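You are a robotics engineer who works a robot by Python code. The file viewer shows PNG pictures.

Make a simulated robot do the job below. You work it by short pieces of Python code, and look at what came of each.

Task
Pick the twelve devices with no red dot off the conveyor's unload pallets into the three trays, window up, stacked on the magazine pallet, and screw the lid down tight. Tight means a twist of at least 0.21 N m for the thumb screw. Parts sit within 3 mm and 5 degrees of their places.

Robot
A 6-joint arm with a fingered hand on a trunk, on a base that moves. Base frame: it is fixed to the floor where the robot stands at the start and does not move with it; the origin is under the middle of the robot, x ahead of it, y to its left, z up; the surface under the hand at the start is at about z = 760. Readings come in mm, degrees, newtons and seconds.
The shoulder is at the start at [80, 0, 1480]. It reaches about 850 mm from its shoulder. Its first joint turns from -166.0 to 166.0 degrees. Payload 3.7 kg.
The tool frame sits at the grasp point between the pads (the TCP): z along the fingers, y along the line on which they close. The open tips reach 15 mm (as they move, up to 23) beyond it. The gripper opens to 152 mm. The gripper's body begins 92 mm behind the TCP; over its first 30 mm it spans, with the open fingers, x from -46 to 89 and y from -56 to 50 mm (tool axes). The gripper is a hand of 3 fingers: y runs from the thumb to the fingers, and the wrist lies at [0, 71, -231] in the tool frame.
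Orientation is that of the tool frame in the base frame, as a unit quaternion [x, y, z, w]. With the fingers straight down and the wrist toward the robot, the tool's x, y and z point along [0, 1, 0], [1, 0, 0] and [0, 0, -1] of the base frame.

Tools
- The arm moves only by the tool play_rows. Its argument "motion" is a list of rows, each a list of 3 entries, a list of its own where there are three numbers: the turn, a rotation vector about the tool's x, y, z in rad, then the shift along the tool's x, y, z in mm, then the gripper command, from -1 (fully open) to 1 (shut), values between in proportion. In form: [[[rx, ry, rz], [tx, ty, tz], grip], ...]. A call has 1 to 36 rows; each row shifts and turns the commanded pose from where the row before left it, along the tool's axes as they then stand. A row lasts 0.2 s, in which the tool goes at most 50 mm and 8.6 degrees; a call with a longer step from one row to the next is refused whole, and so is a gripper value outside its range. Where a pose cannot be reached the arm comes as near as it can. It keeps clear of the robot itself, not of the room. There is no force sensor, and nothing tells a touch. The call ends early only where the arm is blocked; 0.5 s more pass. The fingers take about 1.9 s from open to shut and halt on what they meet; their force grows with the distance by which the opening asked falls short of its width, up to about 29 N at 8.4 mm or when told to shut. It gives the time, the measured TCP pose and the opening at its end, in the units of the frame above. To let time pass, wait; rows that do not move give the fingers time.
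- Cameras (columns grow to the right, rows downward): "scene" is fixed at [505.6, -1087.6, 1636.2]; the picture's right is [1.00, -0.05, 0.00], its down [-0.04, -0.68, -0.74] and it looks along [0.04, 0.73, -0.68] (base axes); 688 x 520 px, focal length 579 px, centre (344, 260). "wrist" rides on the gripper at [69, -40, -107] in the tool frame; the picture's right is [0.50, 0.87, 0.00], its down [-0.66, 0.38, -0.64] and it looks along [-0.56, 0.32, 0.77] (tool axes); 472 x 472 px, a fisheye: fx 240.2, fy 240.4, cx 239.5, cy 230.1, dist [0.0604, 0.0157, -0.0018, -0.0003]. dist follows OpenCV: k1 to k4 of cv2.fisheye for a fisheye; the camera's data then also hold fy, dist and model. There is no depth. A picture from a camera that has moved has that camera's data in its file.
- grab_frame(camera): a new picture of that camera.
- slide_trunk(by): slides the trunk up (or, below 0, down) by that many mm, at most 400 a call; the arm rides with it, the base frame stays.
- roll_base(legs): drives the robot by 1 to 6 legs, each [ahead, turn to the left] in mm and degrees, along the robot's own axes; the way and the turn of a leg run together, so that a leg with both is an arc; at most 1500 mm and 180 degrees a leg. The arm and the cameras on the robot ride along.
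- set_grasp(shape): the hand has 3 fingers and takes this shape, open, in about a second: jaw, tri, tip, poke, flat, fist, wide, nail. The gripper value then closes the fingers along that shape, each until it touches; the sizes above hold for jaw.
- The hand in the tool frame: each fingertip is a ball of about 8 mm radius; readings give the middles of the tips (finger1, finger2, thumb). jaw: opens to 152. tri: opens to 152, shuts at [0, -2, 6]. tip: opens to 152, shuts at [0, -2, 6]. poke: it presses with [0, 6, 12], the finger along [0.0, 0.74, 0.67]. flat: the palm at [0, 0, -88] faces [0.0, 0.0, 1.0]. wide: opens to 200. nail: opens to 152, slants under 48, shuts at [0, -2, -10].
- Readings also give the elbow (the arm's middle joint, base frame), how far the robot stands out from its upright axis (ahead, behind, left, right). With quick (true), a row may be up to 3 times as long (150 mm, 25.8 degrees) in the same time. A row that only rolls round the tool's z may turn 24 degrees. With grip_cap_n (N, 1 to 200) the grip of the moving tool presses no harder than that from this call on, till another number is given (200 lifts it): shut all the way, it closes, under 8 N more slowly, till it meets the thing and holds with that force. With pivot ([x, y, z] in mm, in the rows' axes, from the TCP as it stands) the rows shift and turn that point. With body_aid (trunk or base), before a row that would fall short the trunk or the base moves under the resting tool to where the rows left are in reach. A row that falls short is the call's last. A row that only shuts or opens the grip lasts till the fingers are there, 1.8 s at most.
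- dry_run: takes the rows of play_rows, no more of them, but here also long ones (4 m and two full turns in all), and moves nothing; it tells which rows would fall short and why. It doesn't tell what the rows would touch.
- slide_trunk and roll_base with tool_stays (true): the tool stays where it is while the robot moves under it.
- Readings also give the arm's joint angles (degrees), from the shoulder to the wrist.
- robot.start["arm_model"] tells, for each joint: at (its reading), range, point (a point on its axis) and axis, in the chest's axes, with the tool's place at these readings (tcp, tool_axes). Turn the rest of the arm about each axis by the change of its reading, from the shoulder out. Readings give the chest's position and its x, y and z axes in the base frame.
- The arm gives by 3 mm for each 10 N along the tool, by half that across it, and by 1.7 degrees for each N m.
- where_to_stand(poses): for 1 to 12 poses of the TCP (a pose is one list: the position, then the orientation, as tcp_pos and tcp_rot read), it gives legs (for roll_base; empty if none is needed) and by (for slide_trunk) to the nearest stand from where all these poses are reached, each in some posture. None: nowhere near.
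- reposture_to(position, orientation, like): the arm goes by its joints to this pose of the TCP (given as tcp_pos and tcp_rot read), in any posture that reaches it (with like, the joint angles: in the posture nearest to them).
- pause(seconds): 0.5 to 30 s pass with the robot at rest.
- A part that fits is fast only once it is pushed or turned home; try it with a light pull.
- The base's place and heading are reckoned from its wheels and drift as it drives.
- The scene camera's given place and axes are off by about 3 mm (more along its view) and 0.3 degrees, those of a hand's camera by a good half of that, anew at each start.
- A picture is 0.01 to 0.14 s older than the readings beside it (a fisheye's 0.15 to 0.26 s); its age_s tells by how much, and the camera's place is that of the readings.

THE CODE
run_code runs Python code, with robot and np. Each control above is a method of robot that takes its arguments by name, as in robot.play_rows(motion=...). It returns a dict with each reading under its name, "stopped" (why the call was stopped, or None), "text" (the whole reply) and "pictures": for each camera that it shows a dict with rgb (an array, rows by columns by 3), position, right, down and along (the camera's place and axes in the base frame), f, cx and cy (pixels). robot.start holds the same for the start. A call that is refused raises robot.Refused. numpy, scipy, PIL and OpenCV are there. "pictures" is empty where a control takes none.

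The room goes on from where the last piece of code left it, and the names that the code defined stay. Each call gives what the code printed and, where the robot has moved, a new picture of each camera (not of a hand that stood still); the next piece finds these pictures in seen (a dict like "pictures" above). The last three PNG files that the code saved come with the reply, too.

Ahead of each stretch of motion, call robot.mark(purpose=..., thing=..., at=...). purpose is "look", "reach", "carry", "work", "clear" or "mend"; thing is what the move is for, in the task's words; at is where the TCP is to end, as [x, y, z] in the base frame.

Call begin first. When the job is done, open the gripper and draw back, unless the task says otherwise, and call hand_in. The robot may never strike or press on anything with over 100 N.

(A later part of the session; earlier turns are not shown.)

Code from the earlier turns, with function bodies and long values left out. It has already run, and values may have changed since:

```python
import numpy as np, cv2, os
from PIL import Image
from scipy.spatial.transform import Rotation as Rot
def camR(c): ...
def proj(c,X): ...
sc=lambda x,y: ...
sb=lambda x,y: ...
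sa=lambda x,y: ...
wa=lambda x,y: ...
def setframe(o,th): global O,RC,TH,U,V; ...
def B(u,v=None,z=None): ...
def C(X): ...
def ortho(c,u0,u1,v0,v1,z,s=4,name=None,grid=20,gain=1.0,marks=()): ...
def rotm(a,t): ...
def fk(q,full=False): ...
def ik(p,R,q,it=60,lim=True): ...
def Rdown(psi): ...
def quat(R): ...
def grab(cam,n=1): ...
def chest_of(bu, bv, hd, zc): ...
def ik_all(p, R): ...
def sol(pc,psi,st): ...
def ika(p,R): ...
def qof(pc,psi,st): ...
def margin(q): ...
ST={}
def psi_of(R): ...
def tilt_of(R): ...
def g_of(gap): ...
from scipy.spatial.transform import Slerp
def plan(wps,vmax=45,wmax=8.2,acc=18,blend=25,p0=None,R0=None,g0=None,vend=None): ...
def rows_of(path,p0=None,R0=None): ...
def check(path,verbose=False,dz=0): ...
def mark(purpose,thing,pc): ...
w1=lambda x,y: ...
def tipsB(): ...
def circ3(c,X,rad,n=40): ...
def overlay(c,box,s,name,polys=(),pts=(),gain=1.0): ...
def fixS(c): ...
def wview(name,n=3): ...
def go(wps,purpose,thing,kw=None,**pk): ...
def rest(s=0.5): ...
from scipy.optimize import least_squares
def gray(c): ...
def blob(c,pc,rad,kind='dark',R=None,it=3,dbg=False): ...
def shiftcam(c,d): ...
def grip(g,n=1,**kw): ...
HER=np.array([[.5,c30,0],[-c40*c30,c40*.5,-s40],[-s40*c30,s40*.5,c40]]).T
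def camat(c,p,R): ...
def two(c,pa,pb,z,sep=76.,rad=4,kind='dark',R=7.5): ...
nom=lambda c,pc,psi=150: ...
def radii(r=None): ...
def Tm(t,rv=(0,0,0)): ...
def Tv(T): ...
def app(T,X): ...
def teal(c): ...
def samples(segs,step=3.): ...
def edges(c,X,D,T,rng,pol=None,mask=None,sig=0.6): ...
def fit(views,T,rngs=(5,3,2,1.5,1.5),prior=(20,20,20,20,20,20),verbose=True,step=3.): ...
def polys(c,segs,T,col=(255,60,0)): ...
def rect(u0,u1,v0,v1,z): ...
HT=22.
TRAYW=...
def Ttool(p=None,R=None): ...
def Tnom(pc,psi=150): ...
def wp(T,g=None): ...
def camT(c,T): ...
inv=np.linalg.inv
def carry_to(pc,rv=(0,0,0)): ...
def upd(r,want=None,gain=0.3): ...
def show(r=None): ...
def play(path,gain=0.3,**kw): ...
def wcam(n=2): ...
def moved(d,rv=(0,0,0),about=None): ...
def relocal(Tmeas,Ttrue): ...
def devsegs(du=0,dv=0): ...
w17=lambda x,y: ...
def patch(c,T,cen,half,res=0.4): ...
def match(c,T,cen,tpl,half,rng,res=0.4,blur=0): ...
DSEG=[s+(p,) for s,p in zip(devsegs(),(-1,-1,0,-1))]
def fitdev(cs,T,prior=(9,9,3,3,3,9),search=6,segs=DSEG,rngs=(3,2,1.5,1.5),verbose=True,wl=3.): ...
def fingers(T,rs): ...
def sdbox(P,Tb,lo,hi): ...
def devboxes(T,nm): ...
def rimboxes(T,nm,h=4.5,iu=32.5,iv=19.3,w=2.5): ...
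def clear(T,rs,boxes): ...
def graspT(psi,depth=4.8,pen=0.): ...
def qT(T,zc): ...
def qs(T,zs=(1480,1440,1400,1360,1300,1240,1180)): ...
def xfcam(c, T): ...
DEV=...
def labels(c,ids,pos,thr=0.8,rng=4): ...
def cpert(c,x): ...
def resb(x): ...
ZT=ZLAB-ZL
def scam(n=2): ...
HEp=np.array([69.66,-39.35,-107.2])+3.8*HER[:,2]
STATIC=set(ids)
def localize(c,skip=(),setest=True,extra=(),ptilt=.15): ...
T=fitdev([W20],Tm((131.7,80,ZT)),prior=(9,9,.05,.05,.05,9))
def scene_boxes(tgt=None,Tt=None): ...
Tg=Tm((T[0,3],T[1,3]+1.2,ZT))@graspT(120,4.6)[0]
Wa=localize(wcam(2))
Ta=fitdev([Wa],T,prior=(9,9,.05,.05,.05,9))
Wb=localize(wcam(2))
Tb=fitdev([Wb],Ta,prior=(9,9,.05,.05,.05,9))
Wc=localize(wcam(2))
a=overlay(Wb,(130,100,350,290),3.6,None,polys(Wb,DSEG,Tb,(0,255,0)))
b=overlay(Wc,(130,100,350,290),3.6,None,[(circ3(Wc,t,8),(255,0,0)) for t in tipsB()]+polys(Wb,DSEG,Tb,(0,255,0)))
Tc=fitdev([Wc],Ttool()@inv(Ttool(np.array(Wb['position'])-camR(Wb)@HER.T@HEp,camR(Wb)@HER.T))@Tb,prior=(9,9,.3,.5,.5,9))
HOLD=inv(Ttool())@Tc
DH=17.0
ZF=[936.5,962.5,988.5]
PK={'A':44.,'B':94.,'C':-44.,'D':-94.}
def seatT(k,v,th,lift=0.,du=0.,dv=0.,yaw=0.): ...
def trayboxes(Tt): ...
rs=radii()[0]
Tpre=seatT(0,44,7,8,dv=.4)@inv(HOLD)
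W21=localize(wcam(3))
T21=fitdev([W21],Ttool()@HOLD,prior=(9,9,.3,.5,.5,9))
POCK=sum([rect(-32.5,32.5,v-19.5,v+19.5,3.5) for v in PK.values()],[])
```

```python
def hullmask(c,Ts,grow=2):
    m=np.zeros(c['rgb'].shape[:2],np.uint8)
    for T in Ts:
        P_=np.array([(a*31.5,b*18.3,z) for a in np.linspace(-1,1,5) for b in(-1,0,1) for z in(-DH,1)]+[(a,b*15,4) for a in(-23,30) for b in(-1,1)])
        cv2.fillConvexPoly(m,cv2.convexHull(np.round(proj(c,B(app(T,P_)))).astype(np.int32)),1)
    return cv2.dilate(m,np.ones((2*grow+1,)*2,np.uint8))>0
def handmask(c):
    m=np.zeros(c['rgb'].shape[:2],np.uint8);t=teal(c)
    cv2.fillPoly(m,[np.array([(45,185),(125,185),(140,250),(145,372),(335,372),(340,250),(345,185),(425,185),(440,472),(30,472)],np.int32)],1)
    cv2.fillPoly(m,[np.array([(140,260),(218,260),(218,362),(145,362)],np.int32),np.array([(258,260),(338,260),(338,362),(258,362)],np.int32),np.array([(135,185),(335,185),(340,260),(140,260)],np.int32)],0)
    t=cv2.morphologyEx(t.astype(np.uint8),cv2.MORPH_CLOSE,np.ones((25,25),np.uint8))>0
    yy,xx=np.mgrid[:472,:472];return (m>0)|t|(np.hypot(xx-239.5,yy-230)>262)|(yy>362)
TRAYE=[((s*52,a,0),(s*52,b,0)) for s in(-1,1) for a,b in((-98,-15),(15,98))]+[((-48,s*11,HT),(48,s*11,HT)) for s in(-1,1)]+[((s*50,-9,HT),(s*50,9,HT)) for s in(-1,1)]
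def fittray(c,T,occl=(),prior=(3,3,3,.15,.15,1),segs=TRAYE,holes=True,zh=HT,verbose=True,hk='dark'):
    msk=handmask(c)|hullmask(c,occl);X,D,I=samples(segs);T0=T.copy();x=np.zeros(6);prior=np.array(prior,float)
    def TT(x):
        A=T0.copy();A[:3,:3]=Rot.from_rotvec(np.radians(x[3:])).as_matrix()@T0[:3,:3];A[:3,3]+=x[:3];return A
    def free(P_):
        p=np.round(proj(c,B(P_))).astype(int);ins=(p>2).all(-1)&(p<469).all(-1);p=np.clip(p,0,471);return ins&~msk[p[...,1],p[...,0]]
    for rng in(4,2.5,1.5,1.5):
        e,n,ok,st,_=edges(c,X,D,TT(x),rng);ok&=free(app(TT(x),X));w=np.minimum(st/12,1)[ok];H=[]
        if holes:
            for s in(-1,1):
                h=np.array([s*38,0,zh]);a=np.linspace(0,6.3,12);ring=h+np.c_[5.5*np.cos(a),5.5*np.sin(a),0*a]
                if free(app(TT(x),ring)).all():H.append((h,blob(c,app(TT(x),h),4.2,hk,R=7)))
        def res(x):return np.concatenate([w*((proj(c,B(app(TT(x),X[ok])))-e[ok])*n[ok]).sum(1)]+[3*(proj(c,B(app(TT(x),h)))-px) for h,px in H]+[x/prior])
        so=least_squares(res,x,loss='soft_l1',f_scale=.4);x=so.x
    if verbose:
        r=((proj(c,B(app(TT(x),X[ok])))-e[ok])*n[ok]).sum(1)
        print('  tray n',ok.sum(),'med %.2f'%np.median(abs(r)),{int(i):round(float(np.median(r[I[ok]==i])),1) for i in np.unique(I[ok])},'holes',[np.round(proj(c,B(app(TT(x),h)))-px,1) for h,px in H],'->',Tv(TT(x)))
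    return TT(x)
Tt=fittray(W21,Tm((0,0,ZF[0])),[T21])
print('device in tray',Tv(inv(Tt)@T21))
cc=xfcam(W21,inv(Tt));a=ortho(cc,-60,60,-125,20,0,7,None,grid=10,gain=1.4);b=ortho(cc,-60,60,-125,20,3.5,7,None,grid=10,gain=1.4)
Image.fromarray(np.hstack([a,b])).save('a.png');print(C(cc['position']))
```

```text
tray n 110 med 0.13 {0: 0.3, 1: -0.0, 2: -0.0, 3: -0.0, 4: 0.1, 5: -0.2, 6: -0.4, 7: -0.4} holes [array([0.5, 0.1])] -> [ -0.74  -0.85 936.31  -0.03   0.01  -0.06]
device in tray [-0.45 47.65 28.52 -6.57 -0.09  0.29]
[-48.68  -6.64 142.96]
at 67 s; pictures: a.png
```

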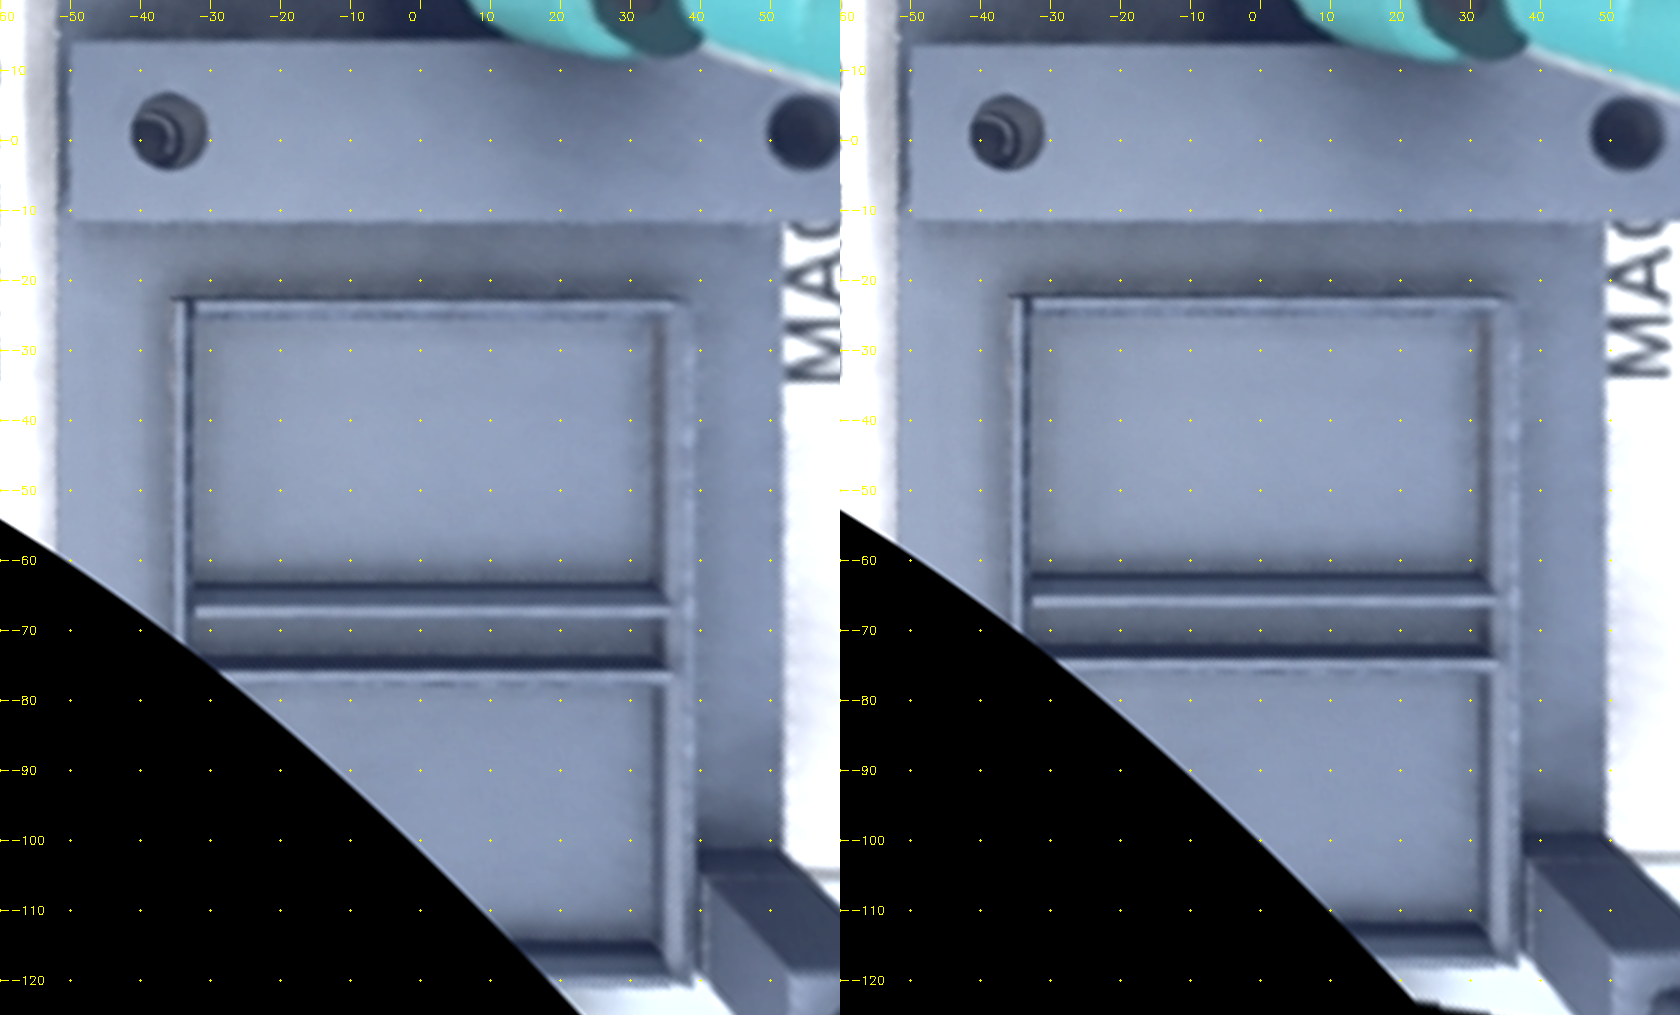

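```python
PK={'A':44.,'B':94.8,'C':-44.,'D':-94.8}
HOLD=inv(Ttool())@T21
def seat(Tt,k,v,th,lift,dv=.3): return Tt@Tm((0,0,-ZF[k]))@seatT(k,v,th,lift,dv=dv*np.sign(v))
go([wp(seat(Tt,0,44,7.5,5.5)@inv(HOLD)),wp(seat(Tt,0,44,7.5,-0.2)@inv(HOLD))],'carry','device',vmax=3.5,acc=3,blend=1.5,vend=2,kw=dict(gain=0))
rest()
W22=wcam(2);Tt2=fittray(W22,Tt,[Ttool()@HOLD]);T22=fitdev([W22],Ttool()@HOLD,prior=(9,9,.3,.5,.5,9));print('in tray',Tv(inv(Tt2)@T22),'wanted',Tv(seat(np.eye(4),0,44,7.5,0)))
overlay(W22,(130,100,350,290),5,'a.png',polys(W22,POCK,Tt2,(0,255,0)),gain=1.4);
```

```text
margins [10, 10, 11, 11]
t 68.7  tcp [-10.18  48.14 955.8 ] est [ -9.97  45.28 957.93] psi 120.8 tilt [ 0.5  -7.48] gap 43.1 r [27.7 26.4 26.2] tz [5.9 5.1 4.4] chest 1480.6
  err [-0.21  2.87 -2.13]
t 69.2  tcp [-10.27  48.11 955.9 ] est [ -9.97  45.28 957.93] psi 120.8 tilt [ 0.55 -7.33] gap 41.8 r [27.7 26.4 27.4] tz [5.9 5.1 5.9] chest 1480.6
  tray n 122 med 0.13 {0: 0.3, 1: 0.1, 2: -0.0, 3: 0.0, 4: 0.0, 5: -0.0, 6: -0.5} holes [array([ 0.6, -0. ])] -> [ -1.16  -1.4  935.51  -0.69   0.33  -0.35]
  n 22 med 0.36 {0: -0.9, 1: -0.9, 2: -0.2, 3: 0.2} labels 2
in tray [-0.03 46.97 20.47 -6.23 -0.31  0.47] wanted [ 0.   46.67 19.18 -7.5   0.    0.  ]
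at 69 s; pictures: scene, wrist, a.png
```

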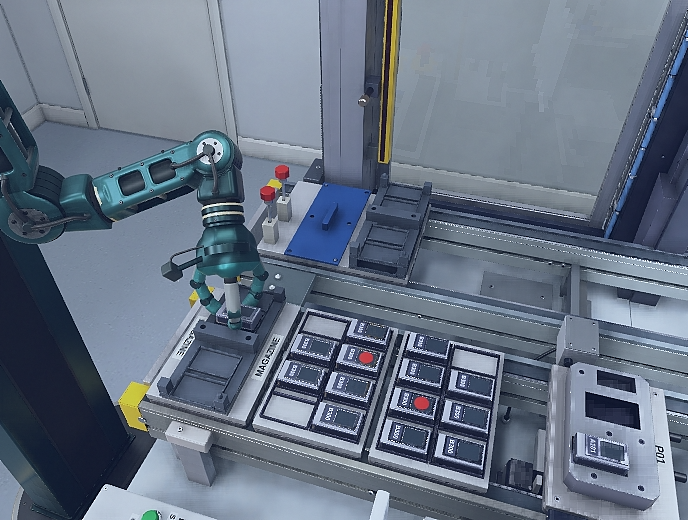

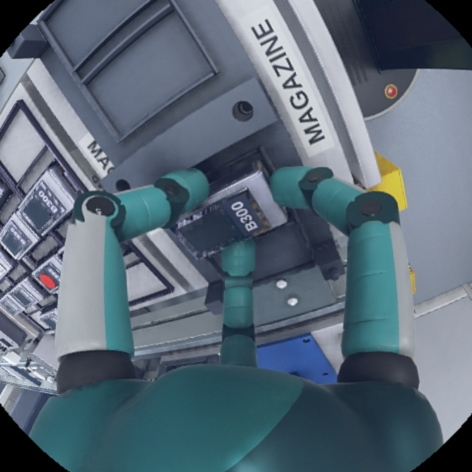

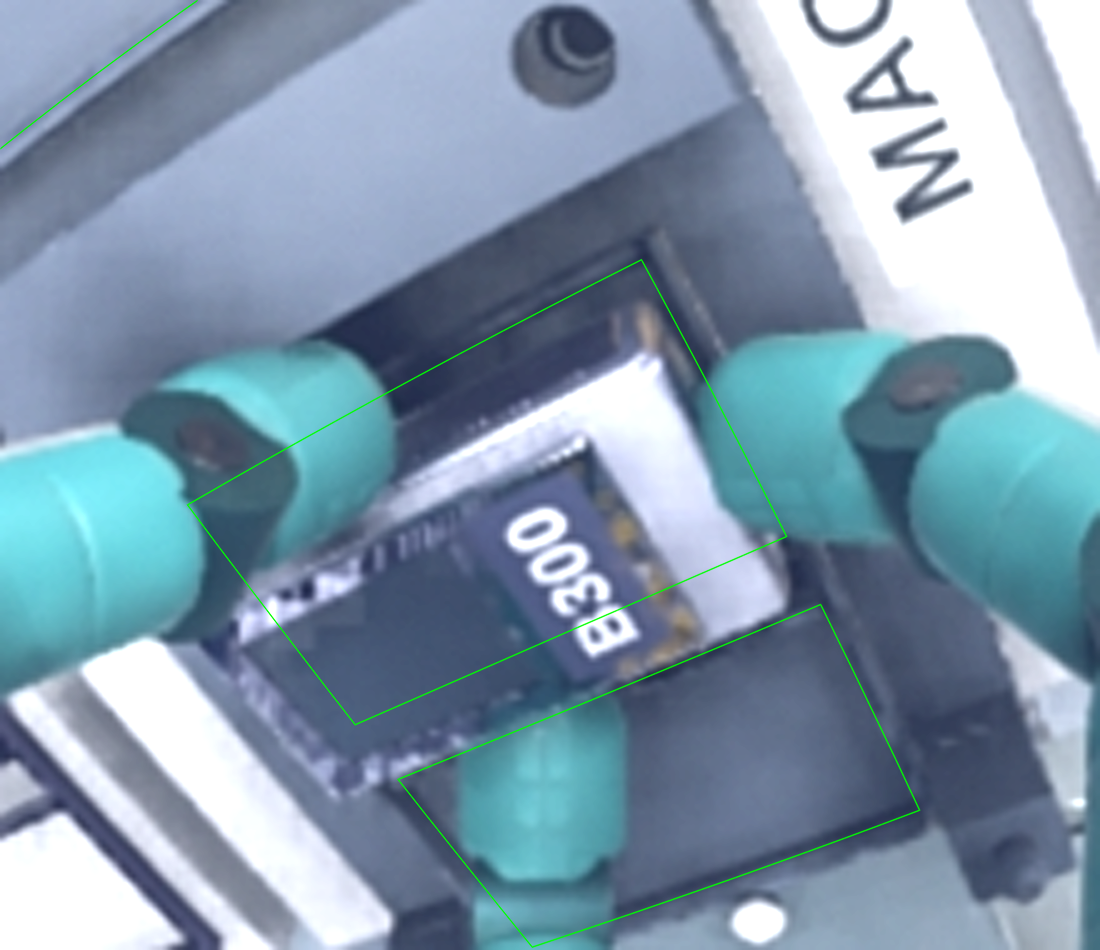

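```python
mark('clear','device',C(ST['p'])+[0,2,24])
grip(g_of(46.5),1)
Wr=wcam(1)
go([wp(moved(np.array([0,1.5,8.]))),wp(moved(np.array([3,2,28.]),(4,0,0)))],'clear','device',vmax=14,acc=5,blend=4,vend=10,kw=dict(gain=0))
rest()
W23=wcam(3);Tt3=fittray(W23,Tt,[Tm((0,44,ZF[0]+DH))]);T23=fitdev([W23],Tt3@Tm((0,44,DH)),prior=(9,9,.05,.1,.1,9));print('in tray',Tv(inv(Tt3)@T23))
S23=scam(3)
overlay(W23,(130,60,350,290),5,'a.png',polys(W23,DSEG,T23,(255,255,0)),gain=1.3)
overlay(S23,(180,270,300,380),9,'b.png',polys(S23,DSEG,Tm((0,44,ZF[0]+DH)),(255,255,0)),gain=1.3);
```

```text
t 70.1  tcp [-10.21  48.24 955.5 ] est [ -9.97  45.28 957.93] psi 120.8 tilt [ 0.59 -7.94] gap 44.7 r [30.  26.4 30.5] tz [5.8 4.1 5.9] chest 1480.6
margins [10, 9, 9, 8]
t 71.4  tcp [ -5.76  48.58 983.8 ] est [ -6.97  47.28 985.93] psi 120.6 tilt [-0.2  -4.15] gap 45.3 r [32.1 31.8 30.7] tz [5.7 6.2 6.8] chest 1479.9
  err [ 1.21  1.3  -2.13]
t 71.9  tcp [ -5.84  48.23 983.3 ] est [ -6.97  47.28 985.93] psi 120.8 tilt [ 0.01 -4.3 ] gap 45.3 r [32.1 31.8 30.7] tz [5.7 6.2 6.8] chest 1479.9
  tray n 134 med 0.12 {0: 0.2, 1: -0.0, 2: -0.0, 3: 0.1, 4: 0.1, 5: -0.1, 6: -0.5, 7: -0.8} holes [array([0.1, 0.3]), array([ 1. , -0.4])] -> [ -0.75  -1.24 936.78  -0.04   0.11  -0.3 ]
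  n 36 med 0.25 {0: -0.4, 1: -1.2, 2: -0.0, 3: -0.4} labels 2
in tray [ 0.47 44.36 17.    0.   -0.   -0.31]
at 72 s; pictures: scene, wrist, a.png, b.png
```

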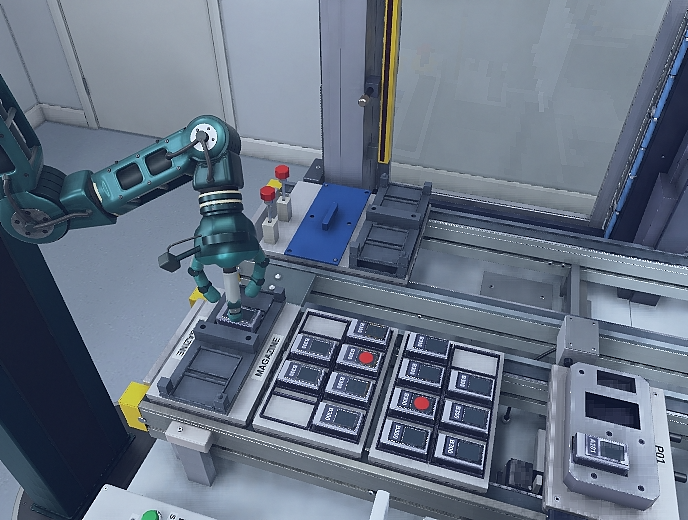

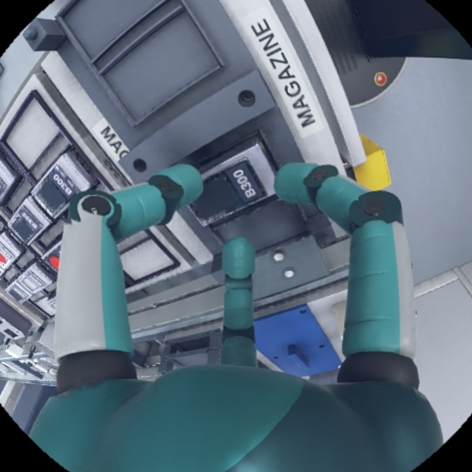

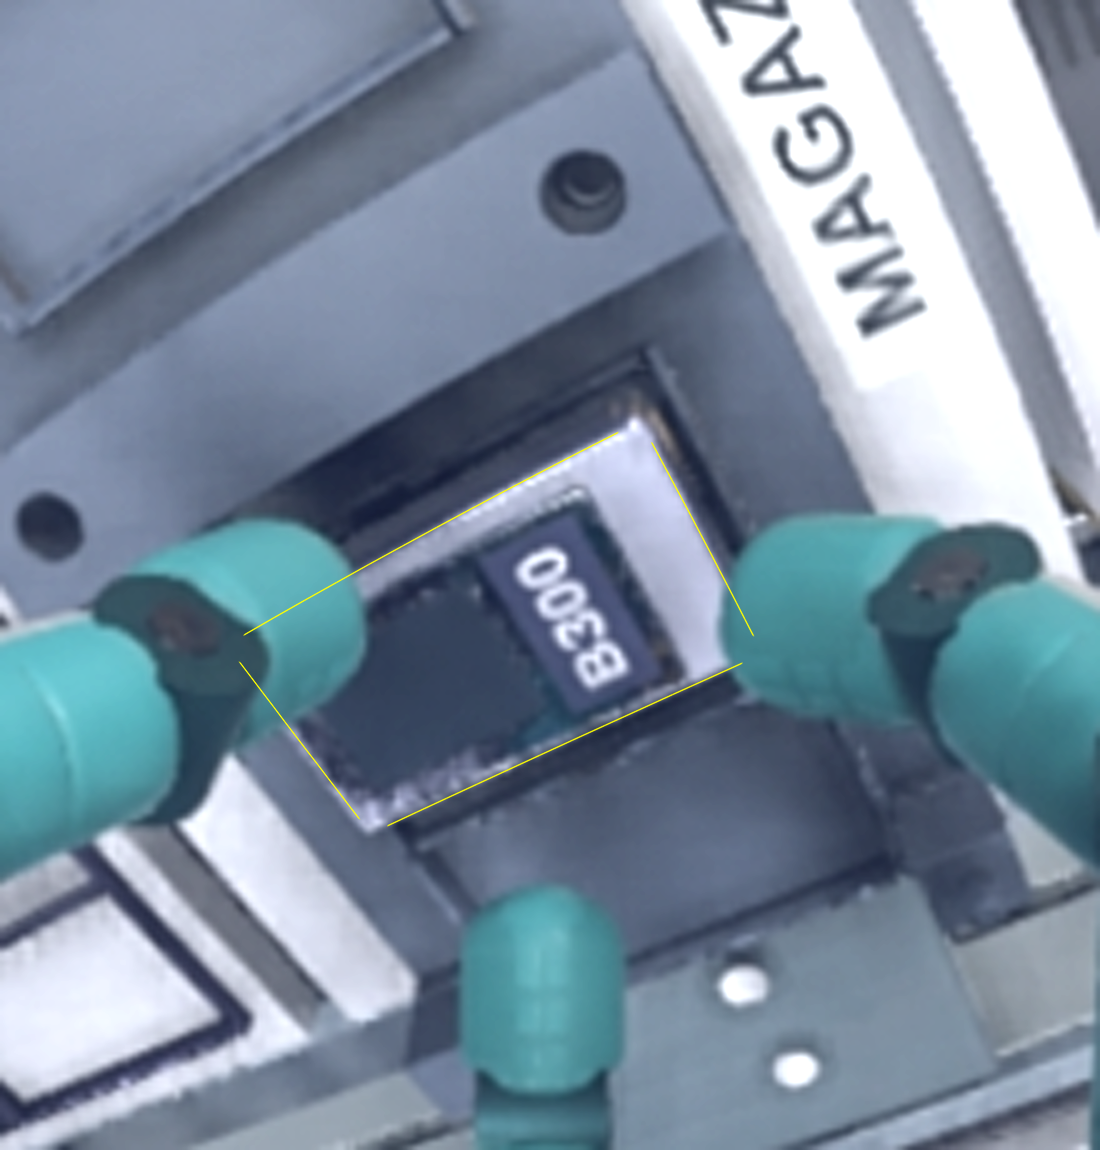

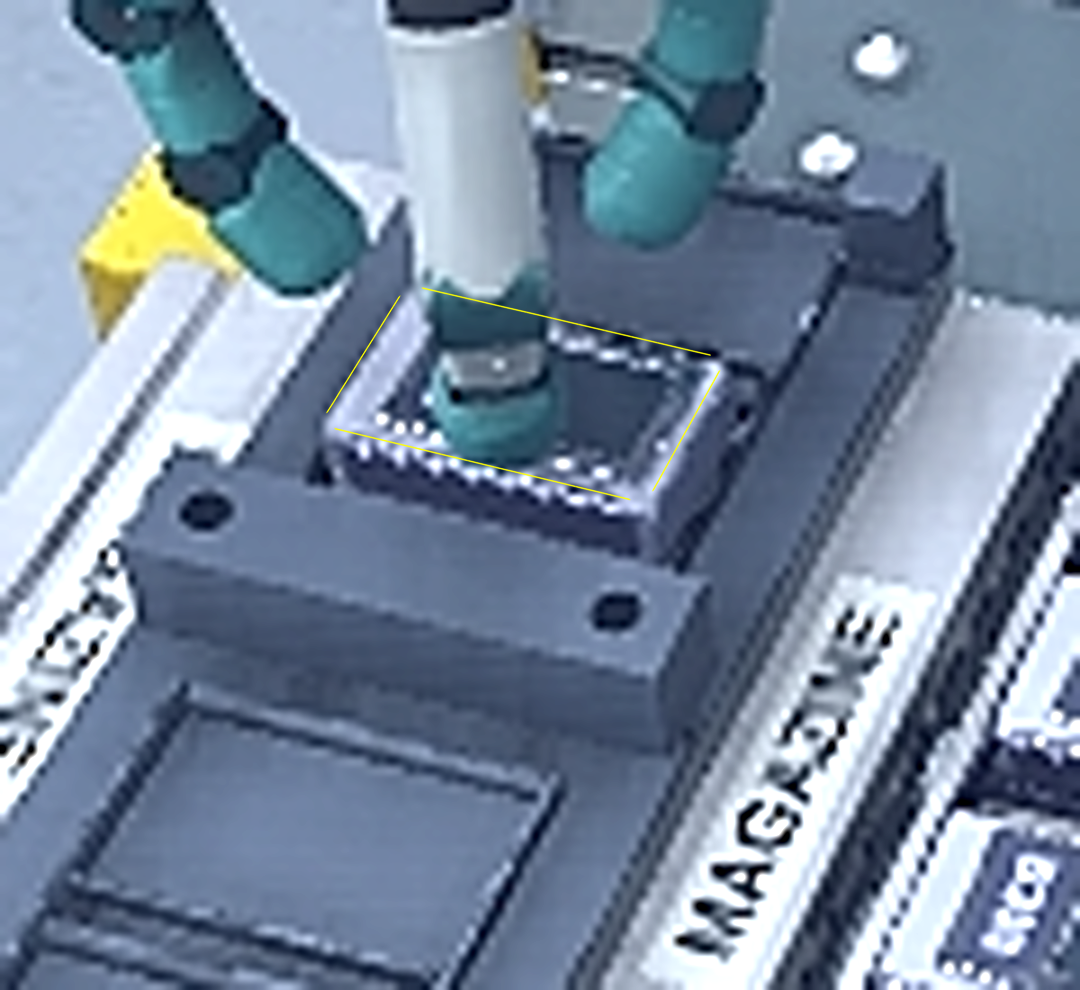

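```python
STATIC.discard((0,3));DEV[0,3]=np.array([131.7,81.])
PLACED={0:[Tm((0.5,44.4,DH))],1:[],2:[]};TRAYT={0:Tm((-0.3,-0.5,ZF[0]))};J={}
def gap_of_r(r): return 2*r-16+1.0
def approach(k,psi,via=(),tilt=0.,zsafe=None,up=17,run=True):
    G,r0=graspT(psi,3.4);Tl=Tm((*DEV[k],ZT))@G
    Tl=tilt_tool(Tl,k,tilt)
    J.update(k=k,psi=psi,r0=r0,ro=r0+1.7,tilt=tilt)
    pre=Tm((0,0,up))@Tl;zs=zsafe or pre[2,3]+22;hi=pre.copy();hi[2,3]=zs
    if not run:return pre,hi
    go(list(via)+[wp(hi,g_of(gap_of_r(J['ro']))),wp(pre)],'reach','device',vmax=42,acc=12,blend=22,vend=5,kw=dict(gain=0))
    rest();look()
def tilt_tool(Tl,k,tilt):
    if not tilt:return Tl
    a=Tl[:3,3]+[15*np.sign(DEV[k][0]-Tl[0,3]),0,-6];return Tm(a)@Tm((0,0,0),(0,tilt,0))@Tm(-a)@Tl
def look():
    k=J['k'];c=localize(wcam(3));T=fitdev([c],Tm((*DEV[k],ZT)),prior=(9,9,.05,.05,.05,9));J['T']=T;J['c']=c
    print('  device',Tv(T),'map',DEV[k])
    bx=scene_boxes(k,T);nb=[b for b in bx if b[0][0]=='('];J['W']=[]
    for dep in(-4,0,3.4):
        Tl=tilt_tool(Tm(T[:3,3],(0,0,np.clip(Tv(T)[5],-2,2)*.5))@graspT(J['psi'],dep)[0],k,J['tilt'])
        for dv in sorted(np.arange(-2.4,2.41,.1),key=abs):
            cl=min([min(d.values(),default=9) for d in clear(Tm((0,dv,0))@Tl,J['ro'],nb)])
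            if cl>=0.2:break
        Tl=Tm((0,dv,0))@Tl;J['W'].append(Tl);print('  depth',dep,'dv %.1f'%dv,clear(Tl,J['ro'],bx))
    overlay(c,(90,40,390,300),4,'a.png',[(circ3(c,t,8),(255,0,0)) for t in ST['p']+np.array(ST['r']['fingertips'])@ST['R'].T]+polys(c,DSEG,T,(255,255,0)),gain=1.2)
def toolof(c):
    R=camR(c)@HER.T;return Ttool(np.array(c['position'])-R@HEp,R)
def take(lift=24,cap=10):
    k=J['k'];path=plan([wp(T) for T in J['W']],vmax=6,acc=4,blend=1.5,vend=2);p,R,g=path[-1]
    path+=[(p,R,g)];print('margins',check(path));mark('reach','device',C(p));play(path,gain=0)
    grip(g_of(2*J['r0']-16-10),2,grip_cap_n=cap)
    c=localize(wcam(2),skip=[k],setest=False);Tb=fitdev([c],J['T'],prior=(9,9,.05,.05,.05,9));H=inv(toolof(c))@Tb
    print('  hand high by %.1f'%(toolof(c)[2,3]-C(ST['p'])[2]),'in hand',Tv(graspT(J['psi'],0)[0]@H));J['H']=H;J['cb']=c
    STATIC.discard(k)
    go([wp(moved(np.array([0,0,lift])))],'carry','device',vmax=10,acc=3,vend=10,kw=dict(gain=0))
    inhand()
def inhand():
    c=wcam(2);T=fitdev([c],Ttool()@J['H'],prior=(9,9,.3,.5,.5,9));H=inv(Ttool())@T
    d=Tv(graspT(J['psi'],0)[0]@H)-Tv(graspT(J['psi'],0)[0]@J['H']);print('  change in hand',d)
    a=overlay(J['cb'],(130,100,350,290),3.4,None);b=overlay(c,(130,100,350,290),3.4,None,polys(c,DSEG,T,(255,255,0)));Image.fromarray(np.hstack([a,b])).save('b.png')
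    assert np.abs(d[:3]).max()<2.5 and np.abs(d[3:]).max()<3 and ST['r']['finger_gap']>37,'hold changed'
    J['H']=H
def place_boxes(t): return trayboxes(TRAYT[t])+sum([devboxes(TRAYT[t]@T,'nb') for T in PLACED[t]],[])
def carry(t,pk,th,via=(),run=True,zs=None):
    v=PK[pk];J.update(t=t,v=v,th=th);Ts=seat(TRAYT[t],t,v,th,0)@inv(J['H']);rs=radii()[0]
    print('  at seat',clear(Ts,rs,place_boxes(t)),'open',clear(Ts,J['r0']+1,place_boxes(t)))
    pre=Tm((0,0,8))@Ts;hi=Tm((0,0,zs or 34))@Ts
    if not run:return pre,hi
    st=Ttool();st[2,3]=max(st[2,3],hi[2,3]);st[:2,3]+=(hi[:2,3]-st[:2,3])*.25
    st[:3,:3]=Slerp([0,1],Rot.from_matrix([st[:3,:3],hi[:3,:3]]))(.25).as_matrix()
    go((list(via) or [wp(st)])+[wp(hi),wp(pre)],'carry','device',vmax=36,acc=10,blend=20,vend=4,kw=dict(gain=0))
    rest();look2()
def look2():
    t=J['t'];c=wcam(3);Td=fitdev([c],Ttool()@J['H'],prior=(9,9,.3,.5,.5,9))
    Tt=fittray(c,TRAYT[t],[Td]+[TRAYT[t]@T for T in PLACED[t]]);rel=inv(Tt)@Td
    print('  change in hand',Tv(inv(J['H'])@inv(Ttool())@Td),'\n  device in tray',Tv(rel),'seat',Tv(seat(np.eye(4),t,J['v'],J['th'],0)))
    J['H']=inv(Ttool())@Td;J['Tt']=Tt;J['rel']=rel
    overlay(c,(0,0,472,340),2.6,'c.png',polys(c,TRAYE,Tt)+polys(c,POCK,Tt,(0,255,0))+polys(c,DSEG,Td,(255,255,0)),gain=1.3)
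POCK=sum([rect(-32.5,32.5,v-19.3,v+19.3,3.5) for v in PK.values()],[])
def setdown():
    t,v,th=J['t'],J['v'],J['th'];Tt=J['Tt'];assert np.abs(Tv(inv(TRAYT[t])@Tt)).max()<4.5
    path=plan([wp(seat(Tt,t,v,th,l)@inv(J['H'])) for l in(5.5,0)],vmax=3.5,acc=3,blend=1.5,vend=2);path+=[path[-1]]*2
    print('margins',check(path));mark('carry','device',C(path[-1][0]));play(path,gain=0)
    look2();d=Tv(J['rel'])-Tv(seat(np.eye(4),t,v,th,0));print('  off seat',d)
    assert abs(d[0])<1.3 and abs(d[1])<1.3 and d[2]<2.2,'not seated'
def release():
    mark('clear','device',C(ST['p']));grip(g_of(gap_of_r(J['r0']+1.2)),1)
    PLACED[J['t']].append(Tm((0,J['v'],DH)))
def away(h=32):
    s=np.sign(J['v']);return [wp(moved(np.array([0,1.2*s,8.]))),wp(moved(np.array([4,2*s,h]),(s*J['th']*.5,0,0)))]
relocal(Tt3,Tt3@Tm((0,0,0)));ST['p']=ST['p']+RC@(TRAYT[0][:3,3]-Tt3[:3,3])
approach((0,2),130,zsafe=988)
```

```text
margins [10, 13, 17, 23, 27, 29, 30]
t 73.5  tcp [121.63  25.46 957.4 ] est [122.53  23.7  959.1 ] psi 130.3 tilt [0.14 0.21] gap 46.9 r [32.  32.2 32.2] tz [5.9 6.1 6.2] chest 1479.9
  err [-0.9   1.76 -1.7 ]
t 74.0  tcp [121.76  25.4  957.3 ] est [122.53  23.7  959.1 ] psi 130.3 tilt [0.2  0.12] gap 46.9 r [32.  32.2 32.2] tz [5.9 6.1 6.2] chest 1479.9
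  loc [(0, 1), (0, 2), (1, 0), (1, 1), (1, 2), (1, 3), (2, 1), (3, 2)] corr [-0.15 -2.45 -0.27  0.34 -0.07  0.12] sd [0.12 0.2  0.17] res 0.22 | tool [122.35  21.93 959.3 ] reading-tool [-0.59  3.47 -2.  ]
  n 41 med 0.61 {0: -0.4, 1: -0.9, 2: 0.5, 3: 0.3} labels 2
  device [131.76  25.89 939.5    0.    -0.     0.35] map [131.74  26.32]
  depth -4 dv 0.0 [{'dev': 2.5}, {'dev': 2.4}, {'(0, 1)': 1.1, '(0, 1)cap': 2.4, 'dev': 2.2}]
  depth 0 dv 1.1 [{'dev': 1.7}, {'dev': 2.7}, {'(0, 1)': 0.2, '(0, 1)cap': 1.4, 'dev': 0.2, 'devcap': 3.5}]
  depth 3.4 dv 2.4 [{'rim': 2.7, 'dev': 1.7}, {'rim': 1.8, 'dev': 4.0}, {'(0, 1)': -0.3, '(0, 1)cap': 1.0, 'rim': 1.7, 'dev': -1.1, 'devcap': 2.8}]
at 74 s; pictures: scene, wrist, a.png
```

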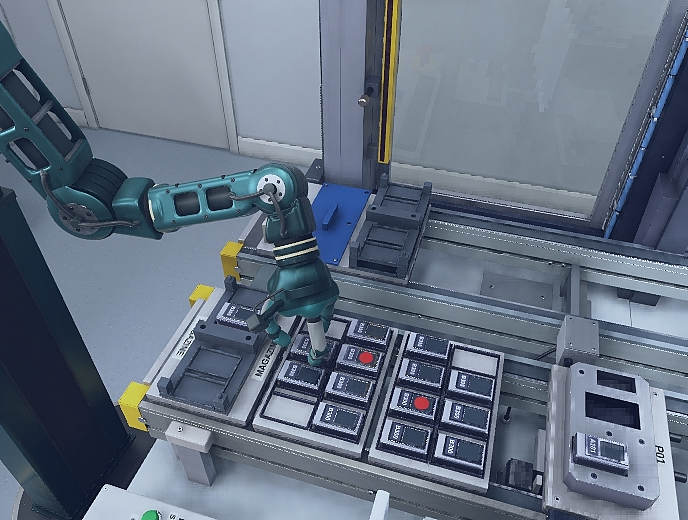

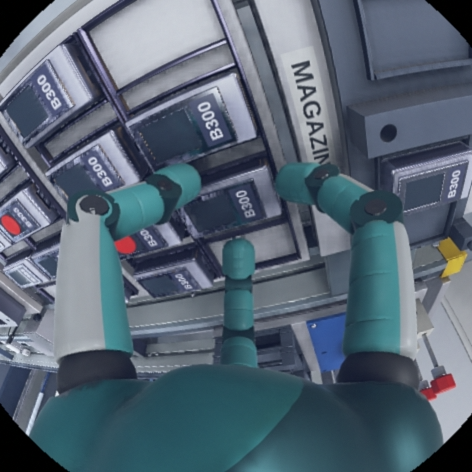

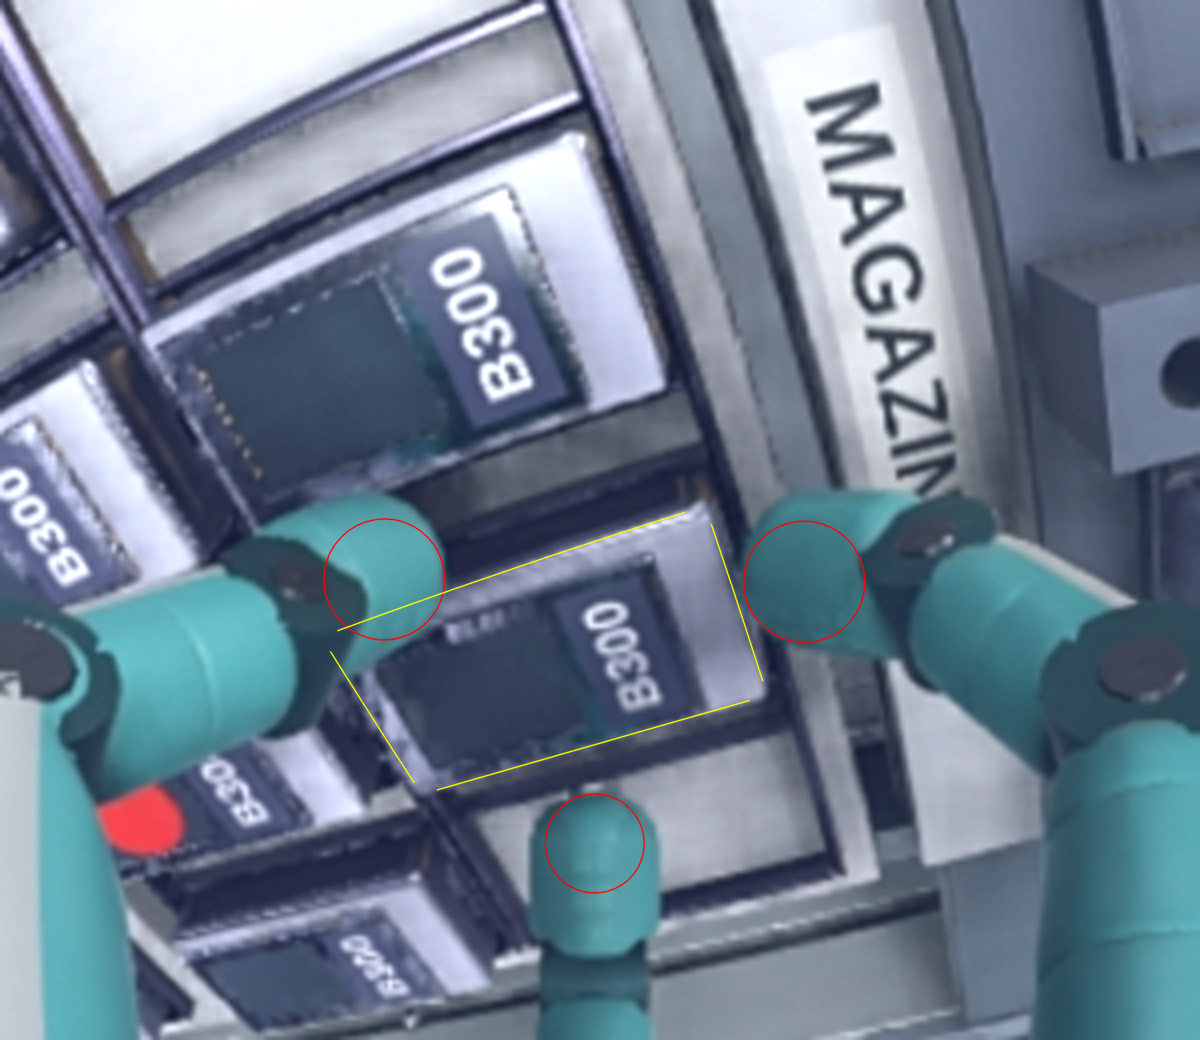

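```python
take()
```

```text
margins [31, 32, 33, 33, 33]
t 75.2  tcp [123.3   27.02 942.1 ] est [122.55  25.64 942.1 ] psi 130.1 tilt [ 0.37 -0.18] gap 47.0 r [32.  30.9 32.2] tz [5.9 5.7 6.2] chest 1479.8
  err [ 0.74  1.38 -0.  ]
t 76.1  tcp [121.14  28.57 941.1 ] est [122.55  25.64 942.1 ] psi 130.3 tilt [ 0.13 -0.45] gap 42.1 r [28.4 28.2 29.1] tz [5.7 6.9 6.9] chest 1479.8
  loc [(0, 1), (1, 0), (1, 2), (1, 3), (3, 2)] corr [-1.01  0.13  0.9  -0.23 -0.25 -0.17] sd [0.14 0.2  0.2 ] res 0.27 | tool [122.2   25.28 942.84] reading-tool [-1.06  3.3  -1.74]
  n 31 med 0.65 {0: -0.8, 1: -1.0, 2: -0.4, 3: -0.1} labels 2
  hand high by 0.7 in hand [0.22 0.23 2.64 0.23 0.24 0.35]
margins [33, 32, 30, 29]
t 77.4  tcp [123.37  28.86 962.6 ] est [122.55  25.64 966.1 ] psi 130.3 tilt [ 0.17 -0.3 ] gap 41.0 r [25.4 28.2 26.5] tz [5.4 6.9 5.3] chest 1479.8
  err [ 0.82  3.22 -3.5 ]
  n 23 med 0.49 {0: -0.4, 1: 1.1, 2: 0.3, 3: -0.4} labels 2
  change in hand [ 4.19  0.74  0.01 -0.16  0.18  7.11]
Traceback (most recent call last):
  File "code62", line 2, in <module>
    take()
    ~~~~^^
  File "code61", line 37, in take
    inhand()
    ~~~~~~^^
  File "code61", line 42, in inhand
    assert np.abs(d[:3]).max()<2.5 and np.abs(d[3:]).max()<3 and ST['r']['finger_gap']>37,'hold changed'
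           ^^^^^^^^^^^^^^^^^^^^^^^^^^^^^^^^^^^^^^^^^^^^^^^^^^^^^^^^^^^^^^^^^^^^^^^^^^^^^^
AssertionError: hold changed
at 77 s; pictures: scene, wrist, b.png
```

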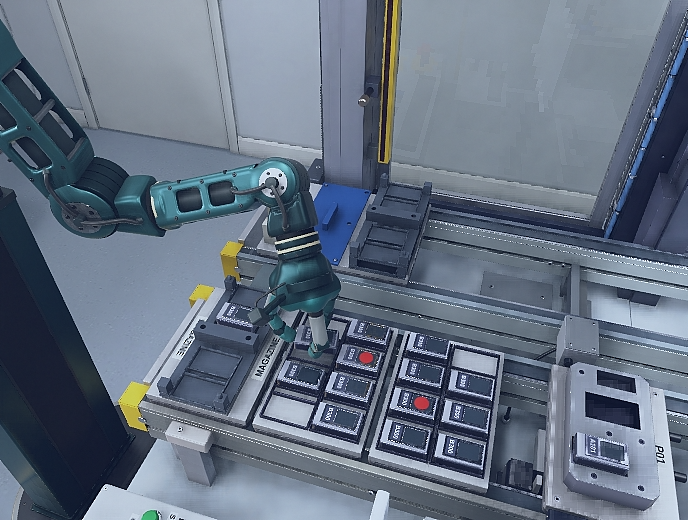

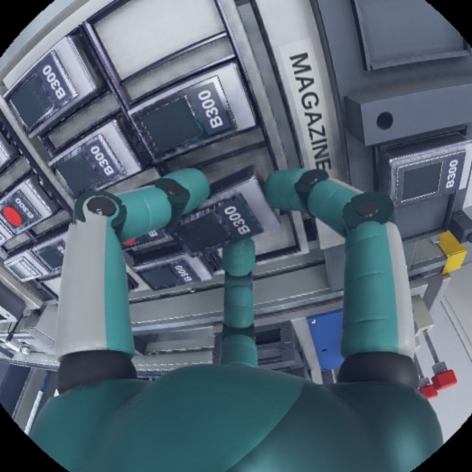

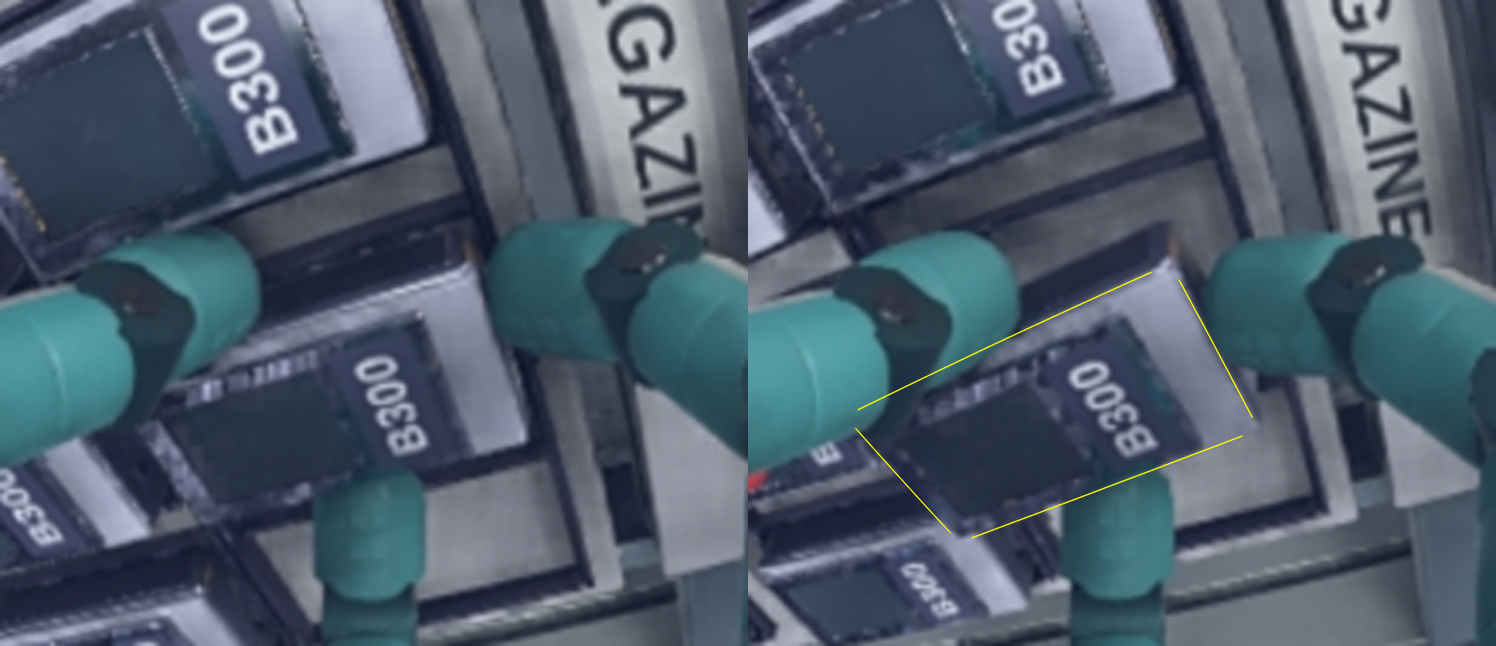

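```python
c=wcam(4);S=scam(4)
T1=fitdev([c],Ttool()@J['H']@Tm((4,.7,0),(0,0,7)),prior=(9,9,.3,.5,.5,9))
T2=fitdev([c],T1,prior=(9,9,1.5,4,4,9))
for T in(T1,T2):print(Tv(T),'grasp120 frame',Tv(graspT(120,0)[0]@inv(Ttool())@T),'tips in device frame',app(inv(T)@Ttool(),np.array(ST['r']['fingertips'])).round(1).tolist())
overlay(c,(150,130,330,280),6.5,'a.png',[(circ3(c,t,8),(255,0,0)) for t in tipsB()]+polys(c,DSEG,T1,(255,255,0))+polys(c,DSEG,T2,(0,255,0)),gain=1.4)
overlay(S,(255,300,365,390),10,'b.png',polys(S,DSEG,T1,(255,255,0))+polys(S,DSEG,T2,(0,255,0)),gain=1.3);
```

```text
n 24 med 0.44 {0: -0.3, 1: 1.0, 2: 0.3, 3: -0.3} labels 2
  n 24 med 0.39 {0: -0.5, 1: 0.5, 2: -0.1, 3: 0.1} labels 2
[136.16  29.25 962.75   0.02   0.38   7.64] grasp120 frame [ 4.82  1.16  2.65  0.06  0.38 -2.54] tips in device frame [[-39.3, -3.3, -2.3], [-1.0, 23.3, -3.6], [1.1, -23.6, -1.9]]
[135.85  28.63 963.59  -1.33   1.59   8.17] grasp120 frame [ 4.4   0.6   3.49 -1.18  1.7  -2.  ] tips in device frame [[-38.8, -2.3, -4.1], [-0.3, 24.0, -3.9], [1.4, -23.0, -3.2]]
at 77 s; pictures: a.png, b.png
```

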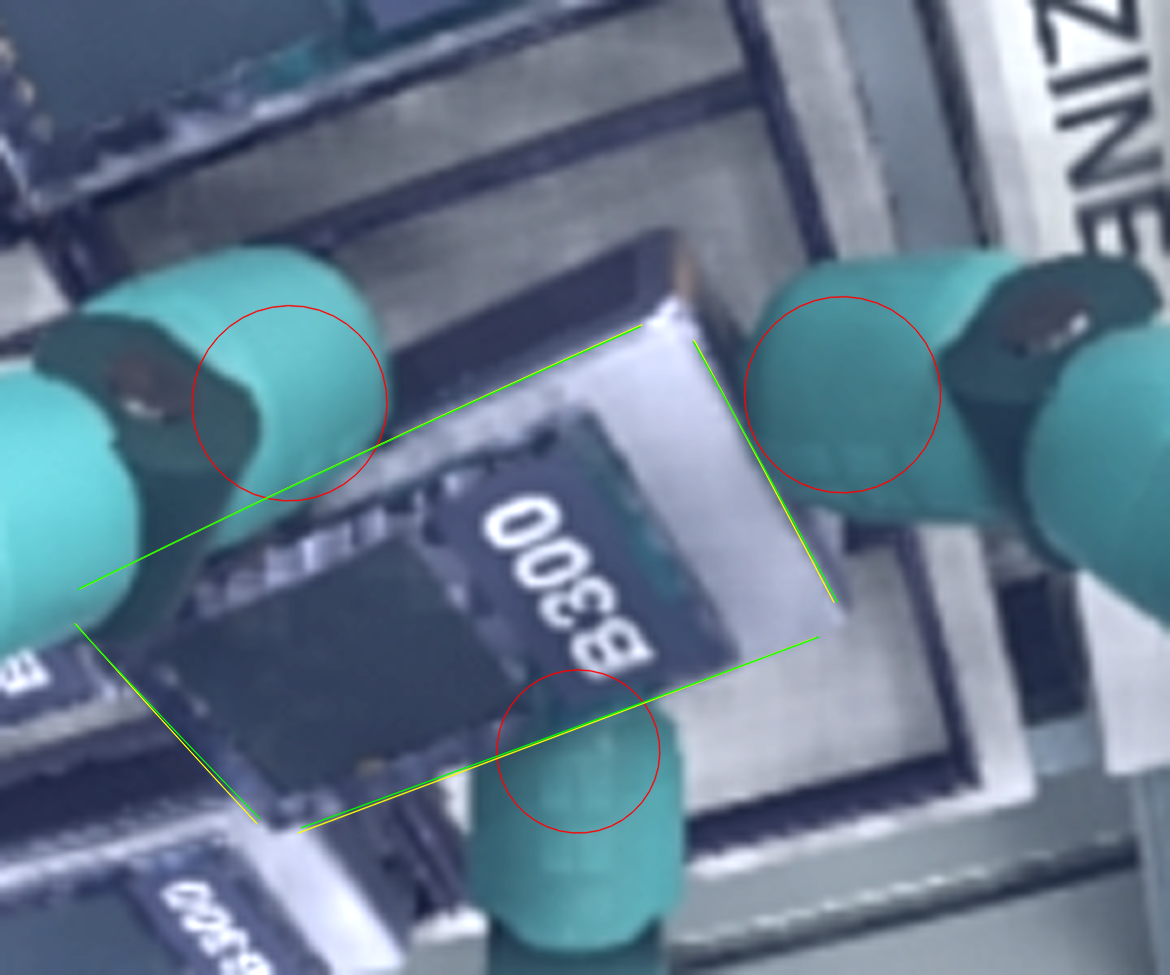

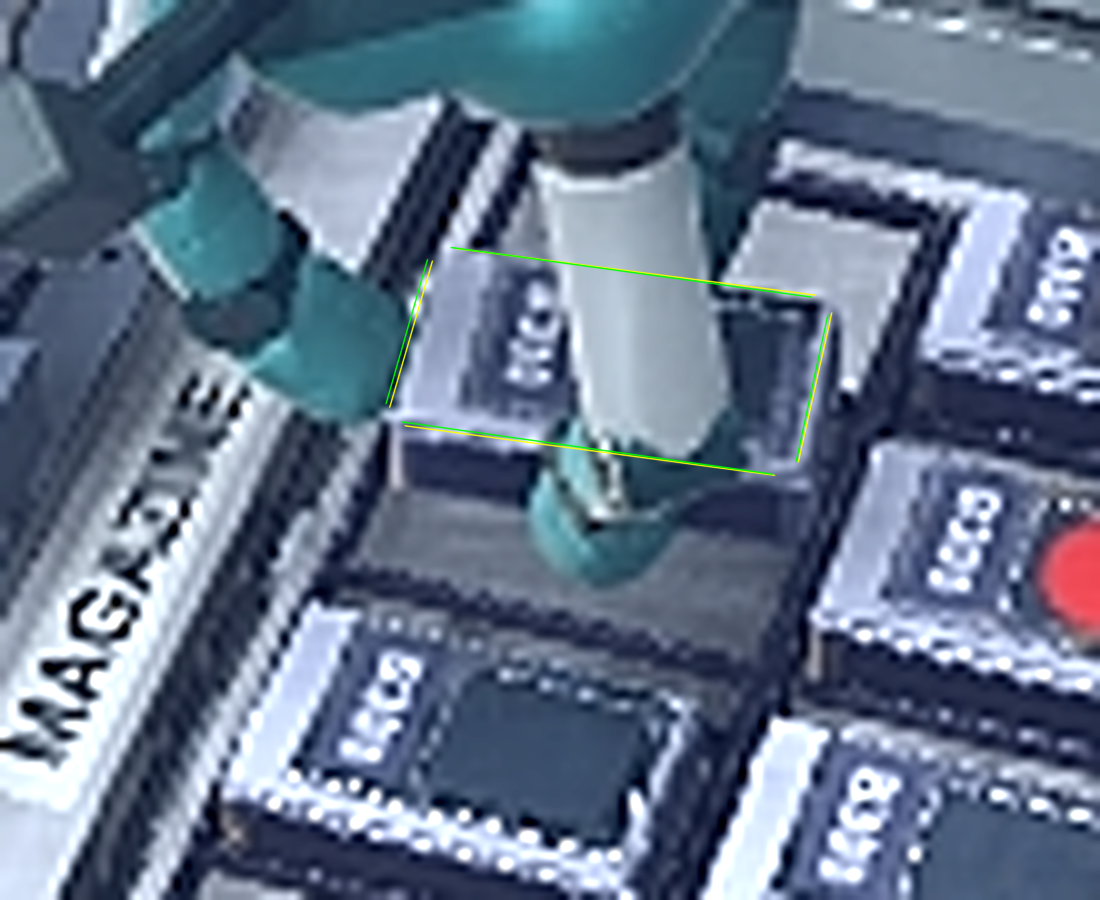

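```python
J['H']=inv(Ttool())@Tm((0,0,0))@T1
def seat(Tt,k,v,th,lift,dv=None,yaw=None):
    dv=J.get('dv',.3) if dv is None else dv;yaw=J.get('yaw',0.) if yaw is None else yaw;s=np.sign(v)
    return Tt@Tm((0,v+s*dv,lift),(0,0,yaw))@Tm((0,s*17.8,0),(-s*th,0,0))@Tm((0,-s*17.8,DH))
rs=radii()[0]
for th in(4,5,6):
    for yaw,dv in((0,0),(1.2,0),(1.2,-.3)):
        Ts=seat(TRAYT[0],0,94.8,th,0,dv,yaw)@inv(J['H']);print(th,yaw,dv,clear(Ts,rs,place_boxes(0)),'| open',clear(Ts,31,place_boxes(0)))
```

```text
4 0 0 [{'post': -0.2, 'pin': 3.7}, {'rim': 2.7}, {'nb': 0.5, 'nbcap': 1.8}] | open [{'post': 0.1, 'pin': 4.2}, {'rim': 3.4}, {'nb': -2.5, 'nbcap': -1.2}]
4 1.2 0 [{'post': 0.8}, {'rim': 2.7}, {'nb': 0.6, 'nbcap': 1.8}] | open [{'post': 1.1}, {'rim': 3.4}, {'nb': -2.5, 'nbcap': -1.1}]
4 1.2 -0.3 [{'post': 1.1}, {'rim': 2.6}, {'nb': 0.3, 'nbcap': 1.6}] | open [{'post': 1.4}, {'rim': 3.2}, {'nb': -2.7, 'nbcap': -1.4}]
5 0 0 [{'post': -0.5, 'pin': 3.2}, {'rim': 2.6}, {'nb': 1.2, 'nbcap': 2.5}] | open [{'post': -0.3, 'pin': 3.8}, {'rim': 3.3}, {'nb': -1.9, 'nbcap': -0.5}]
5 1.2 0 [{'post': 0.4, 'pin': 4.2}, {'rim': 2.6}, {'nb': 1.3, 'nbcap': 2.6}] | open [{'post': 0.7}, {'rim': 3.3}, {'nb': -1.9, 'nbcap': -0.4}]
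5 1.2 -0.3 [{'post': 0.7}, {'rim': 2.6}, {'nb': 1.0, 'nbcap': 2.3}] | open [{'post': 1.0}, {'rim': 3.2}, {'nb': -2.1, 'nbcap': -0.6}]
6 0 0 [{'post': -0.9, 'pin': 2.7}, {'rim': 2.6}, {'nb': 1.9, 'nbcap': 3.3}] | open [{'post': -0.7, 'pin': 3.5}, {'rim': 3.3}, {'nb': -1.2, 'nbcap': 0.3}]
6 1.2 0 [{'post': 0.0, 'pin': 3.7}, {'rim': 2.6}, {'nb': 1.9, 'nbcap': 3.3}] | open [{'post': 0.4, 'pin': 4.5}, {'rim': 3.3}, {'nb': -1.2, 'nbcap': 0.4}]
6 1.2 -0.3 [{'post': 0.3, 'pin': 4.0}, {'rim': 2.5}, {'nb': 1.6, 'nbcap': 3.1}] | open [{'post': 0.7}, {'rim': 3.1}, {'nb': -1.5, 'nbcap': 0.1}]
at 77 s; pictures: none, as the robot has not moved
```

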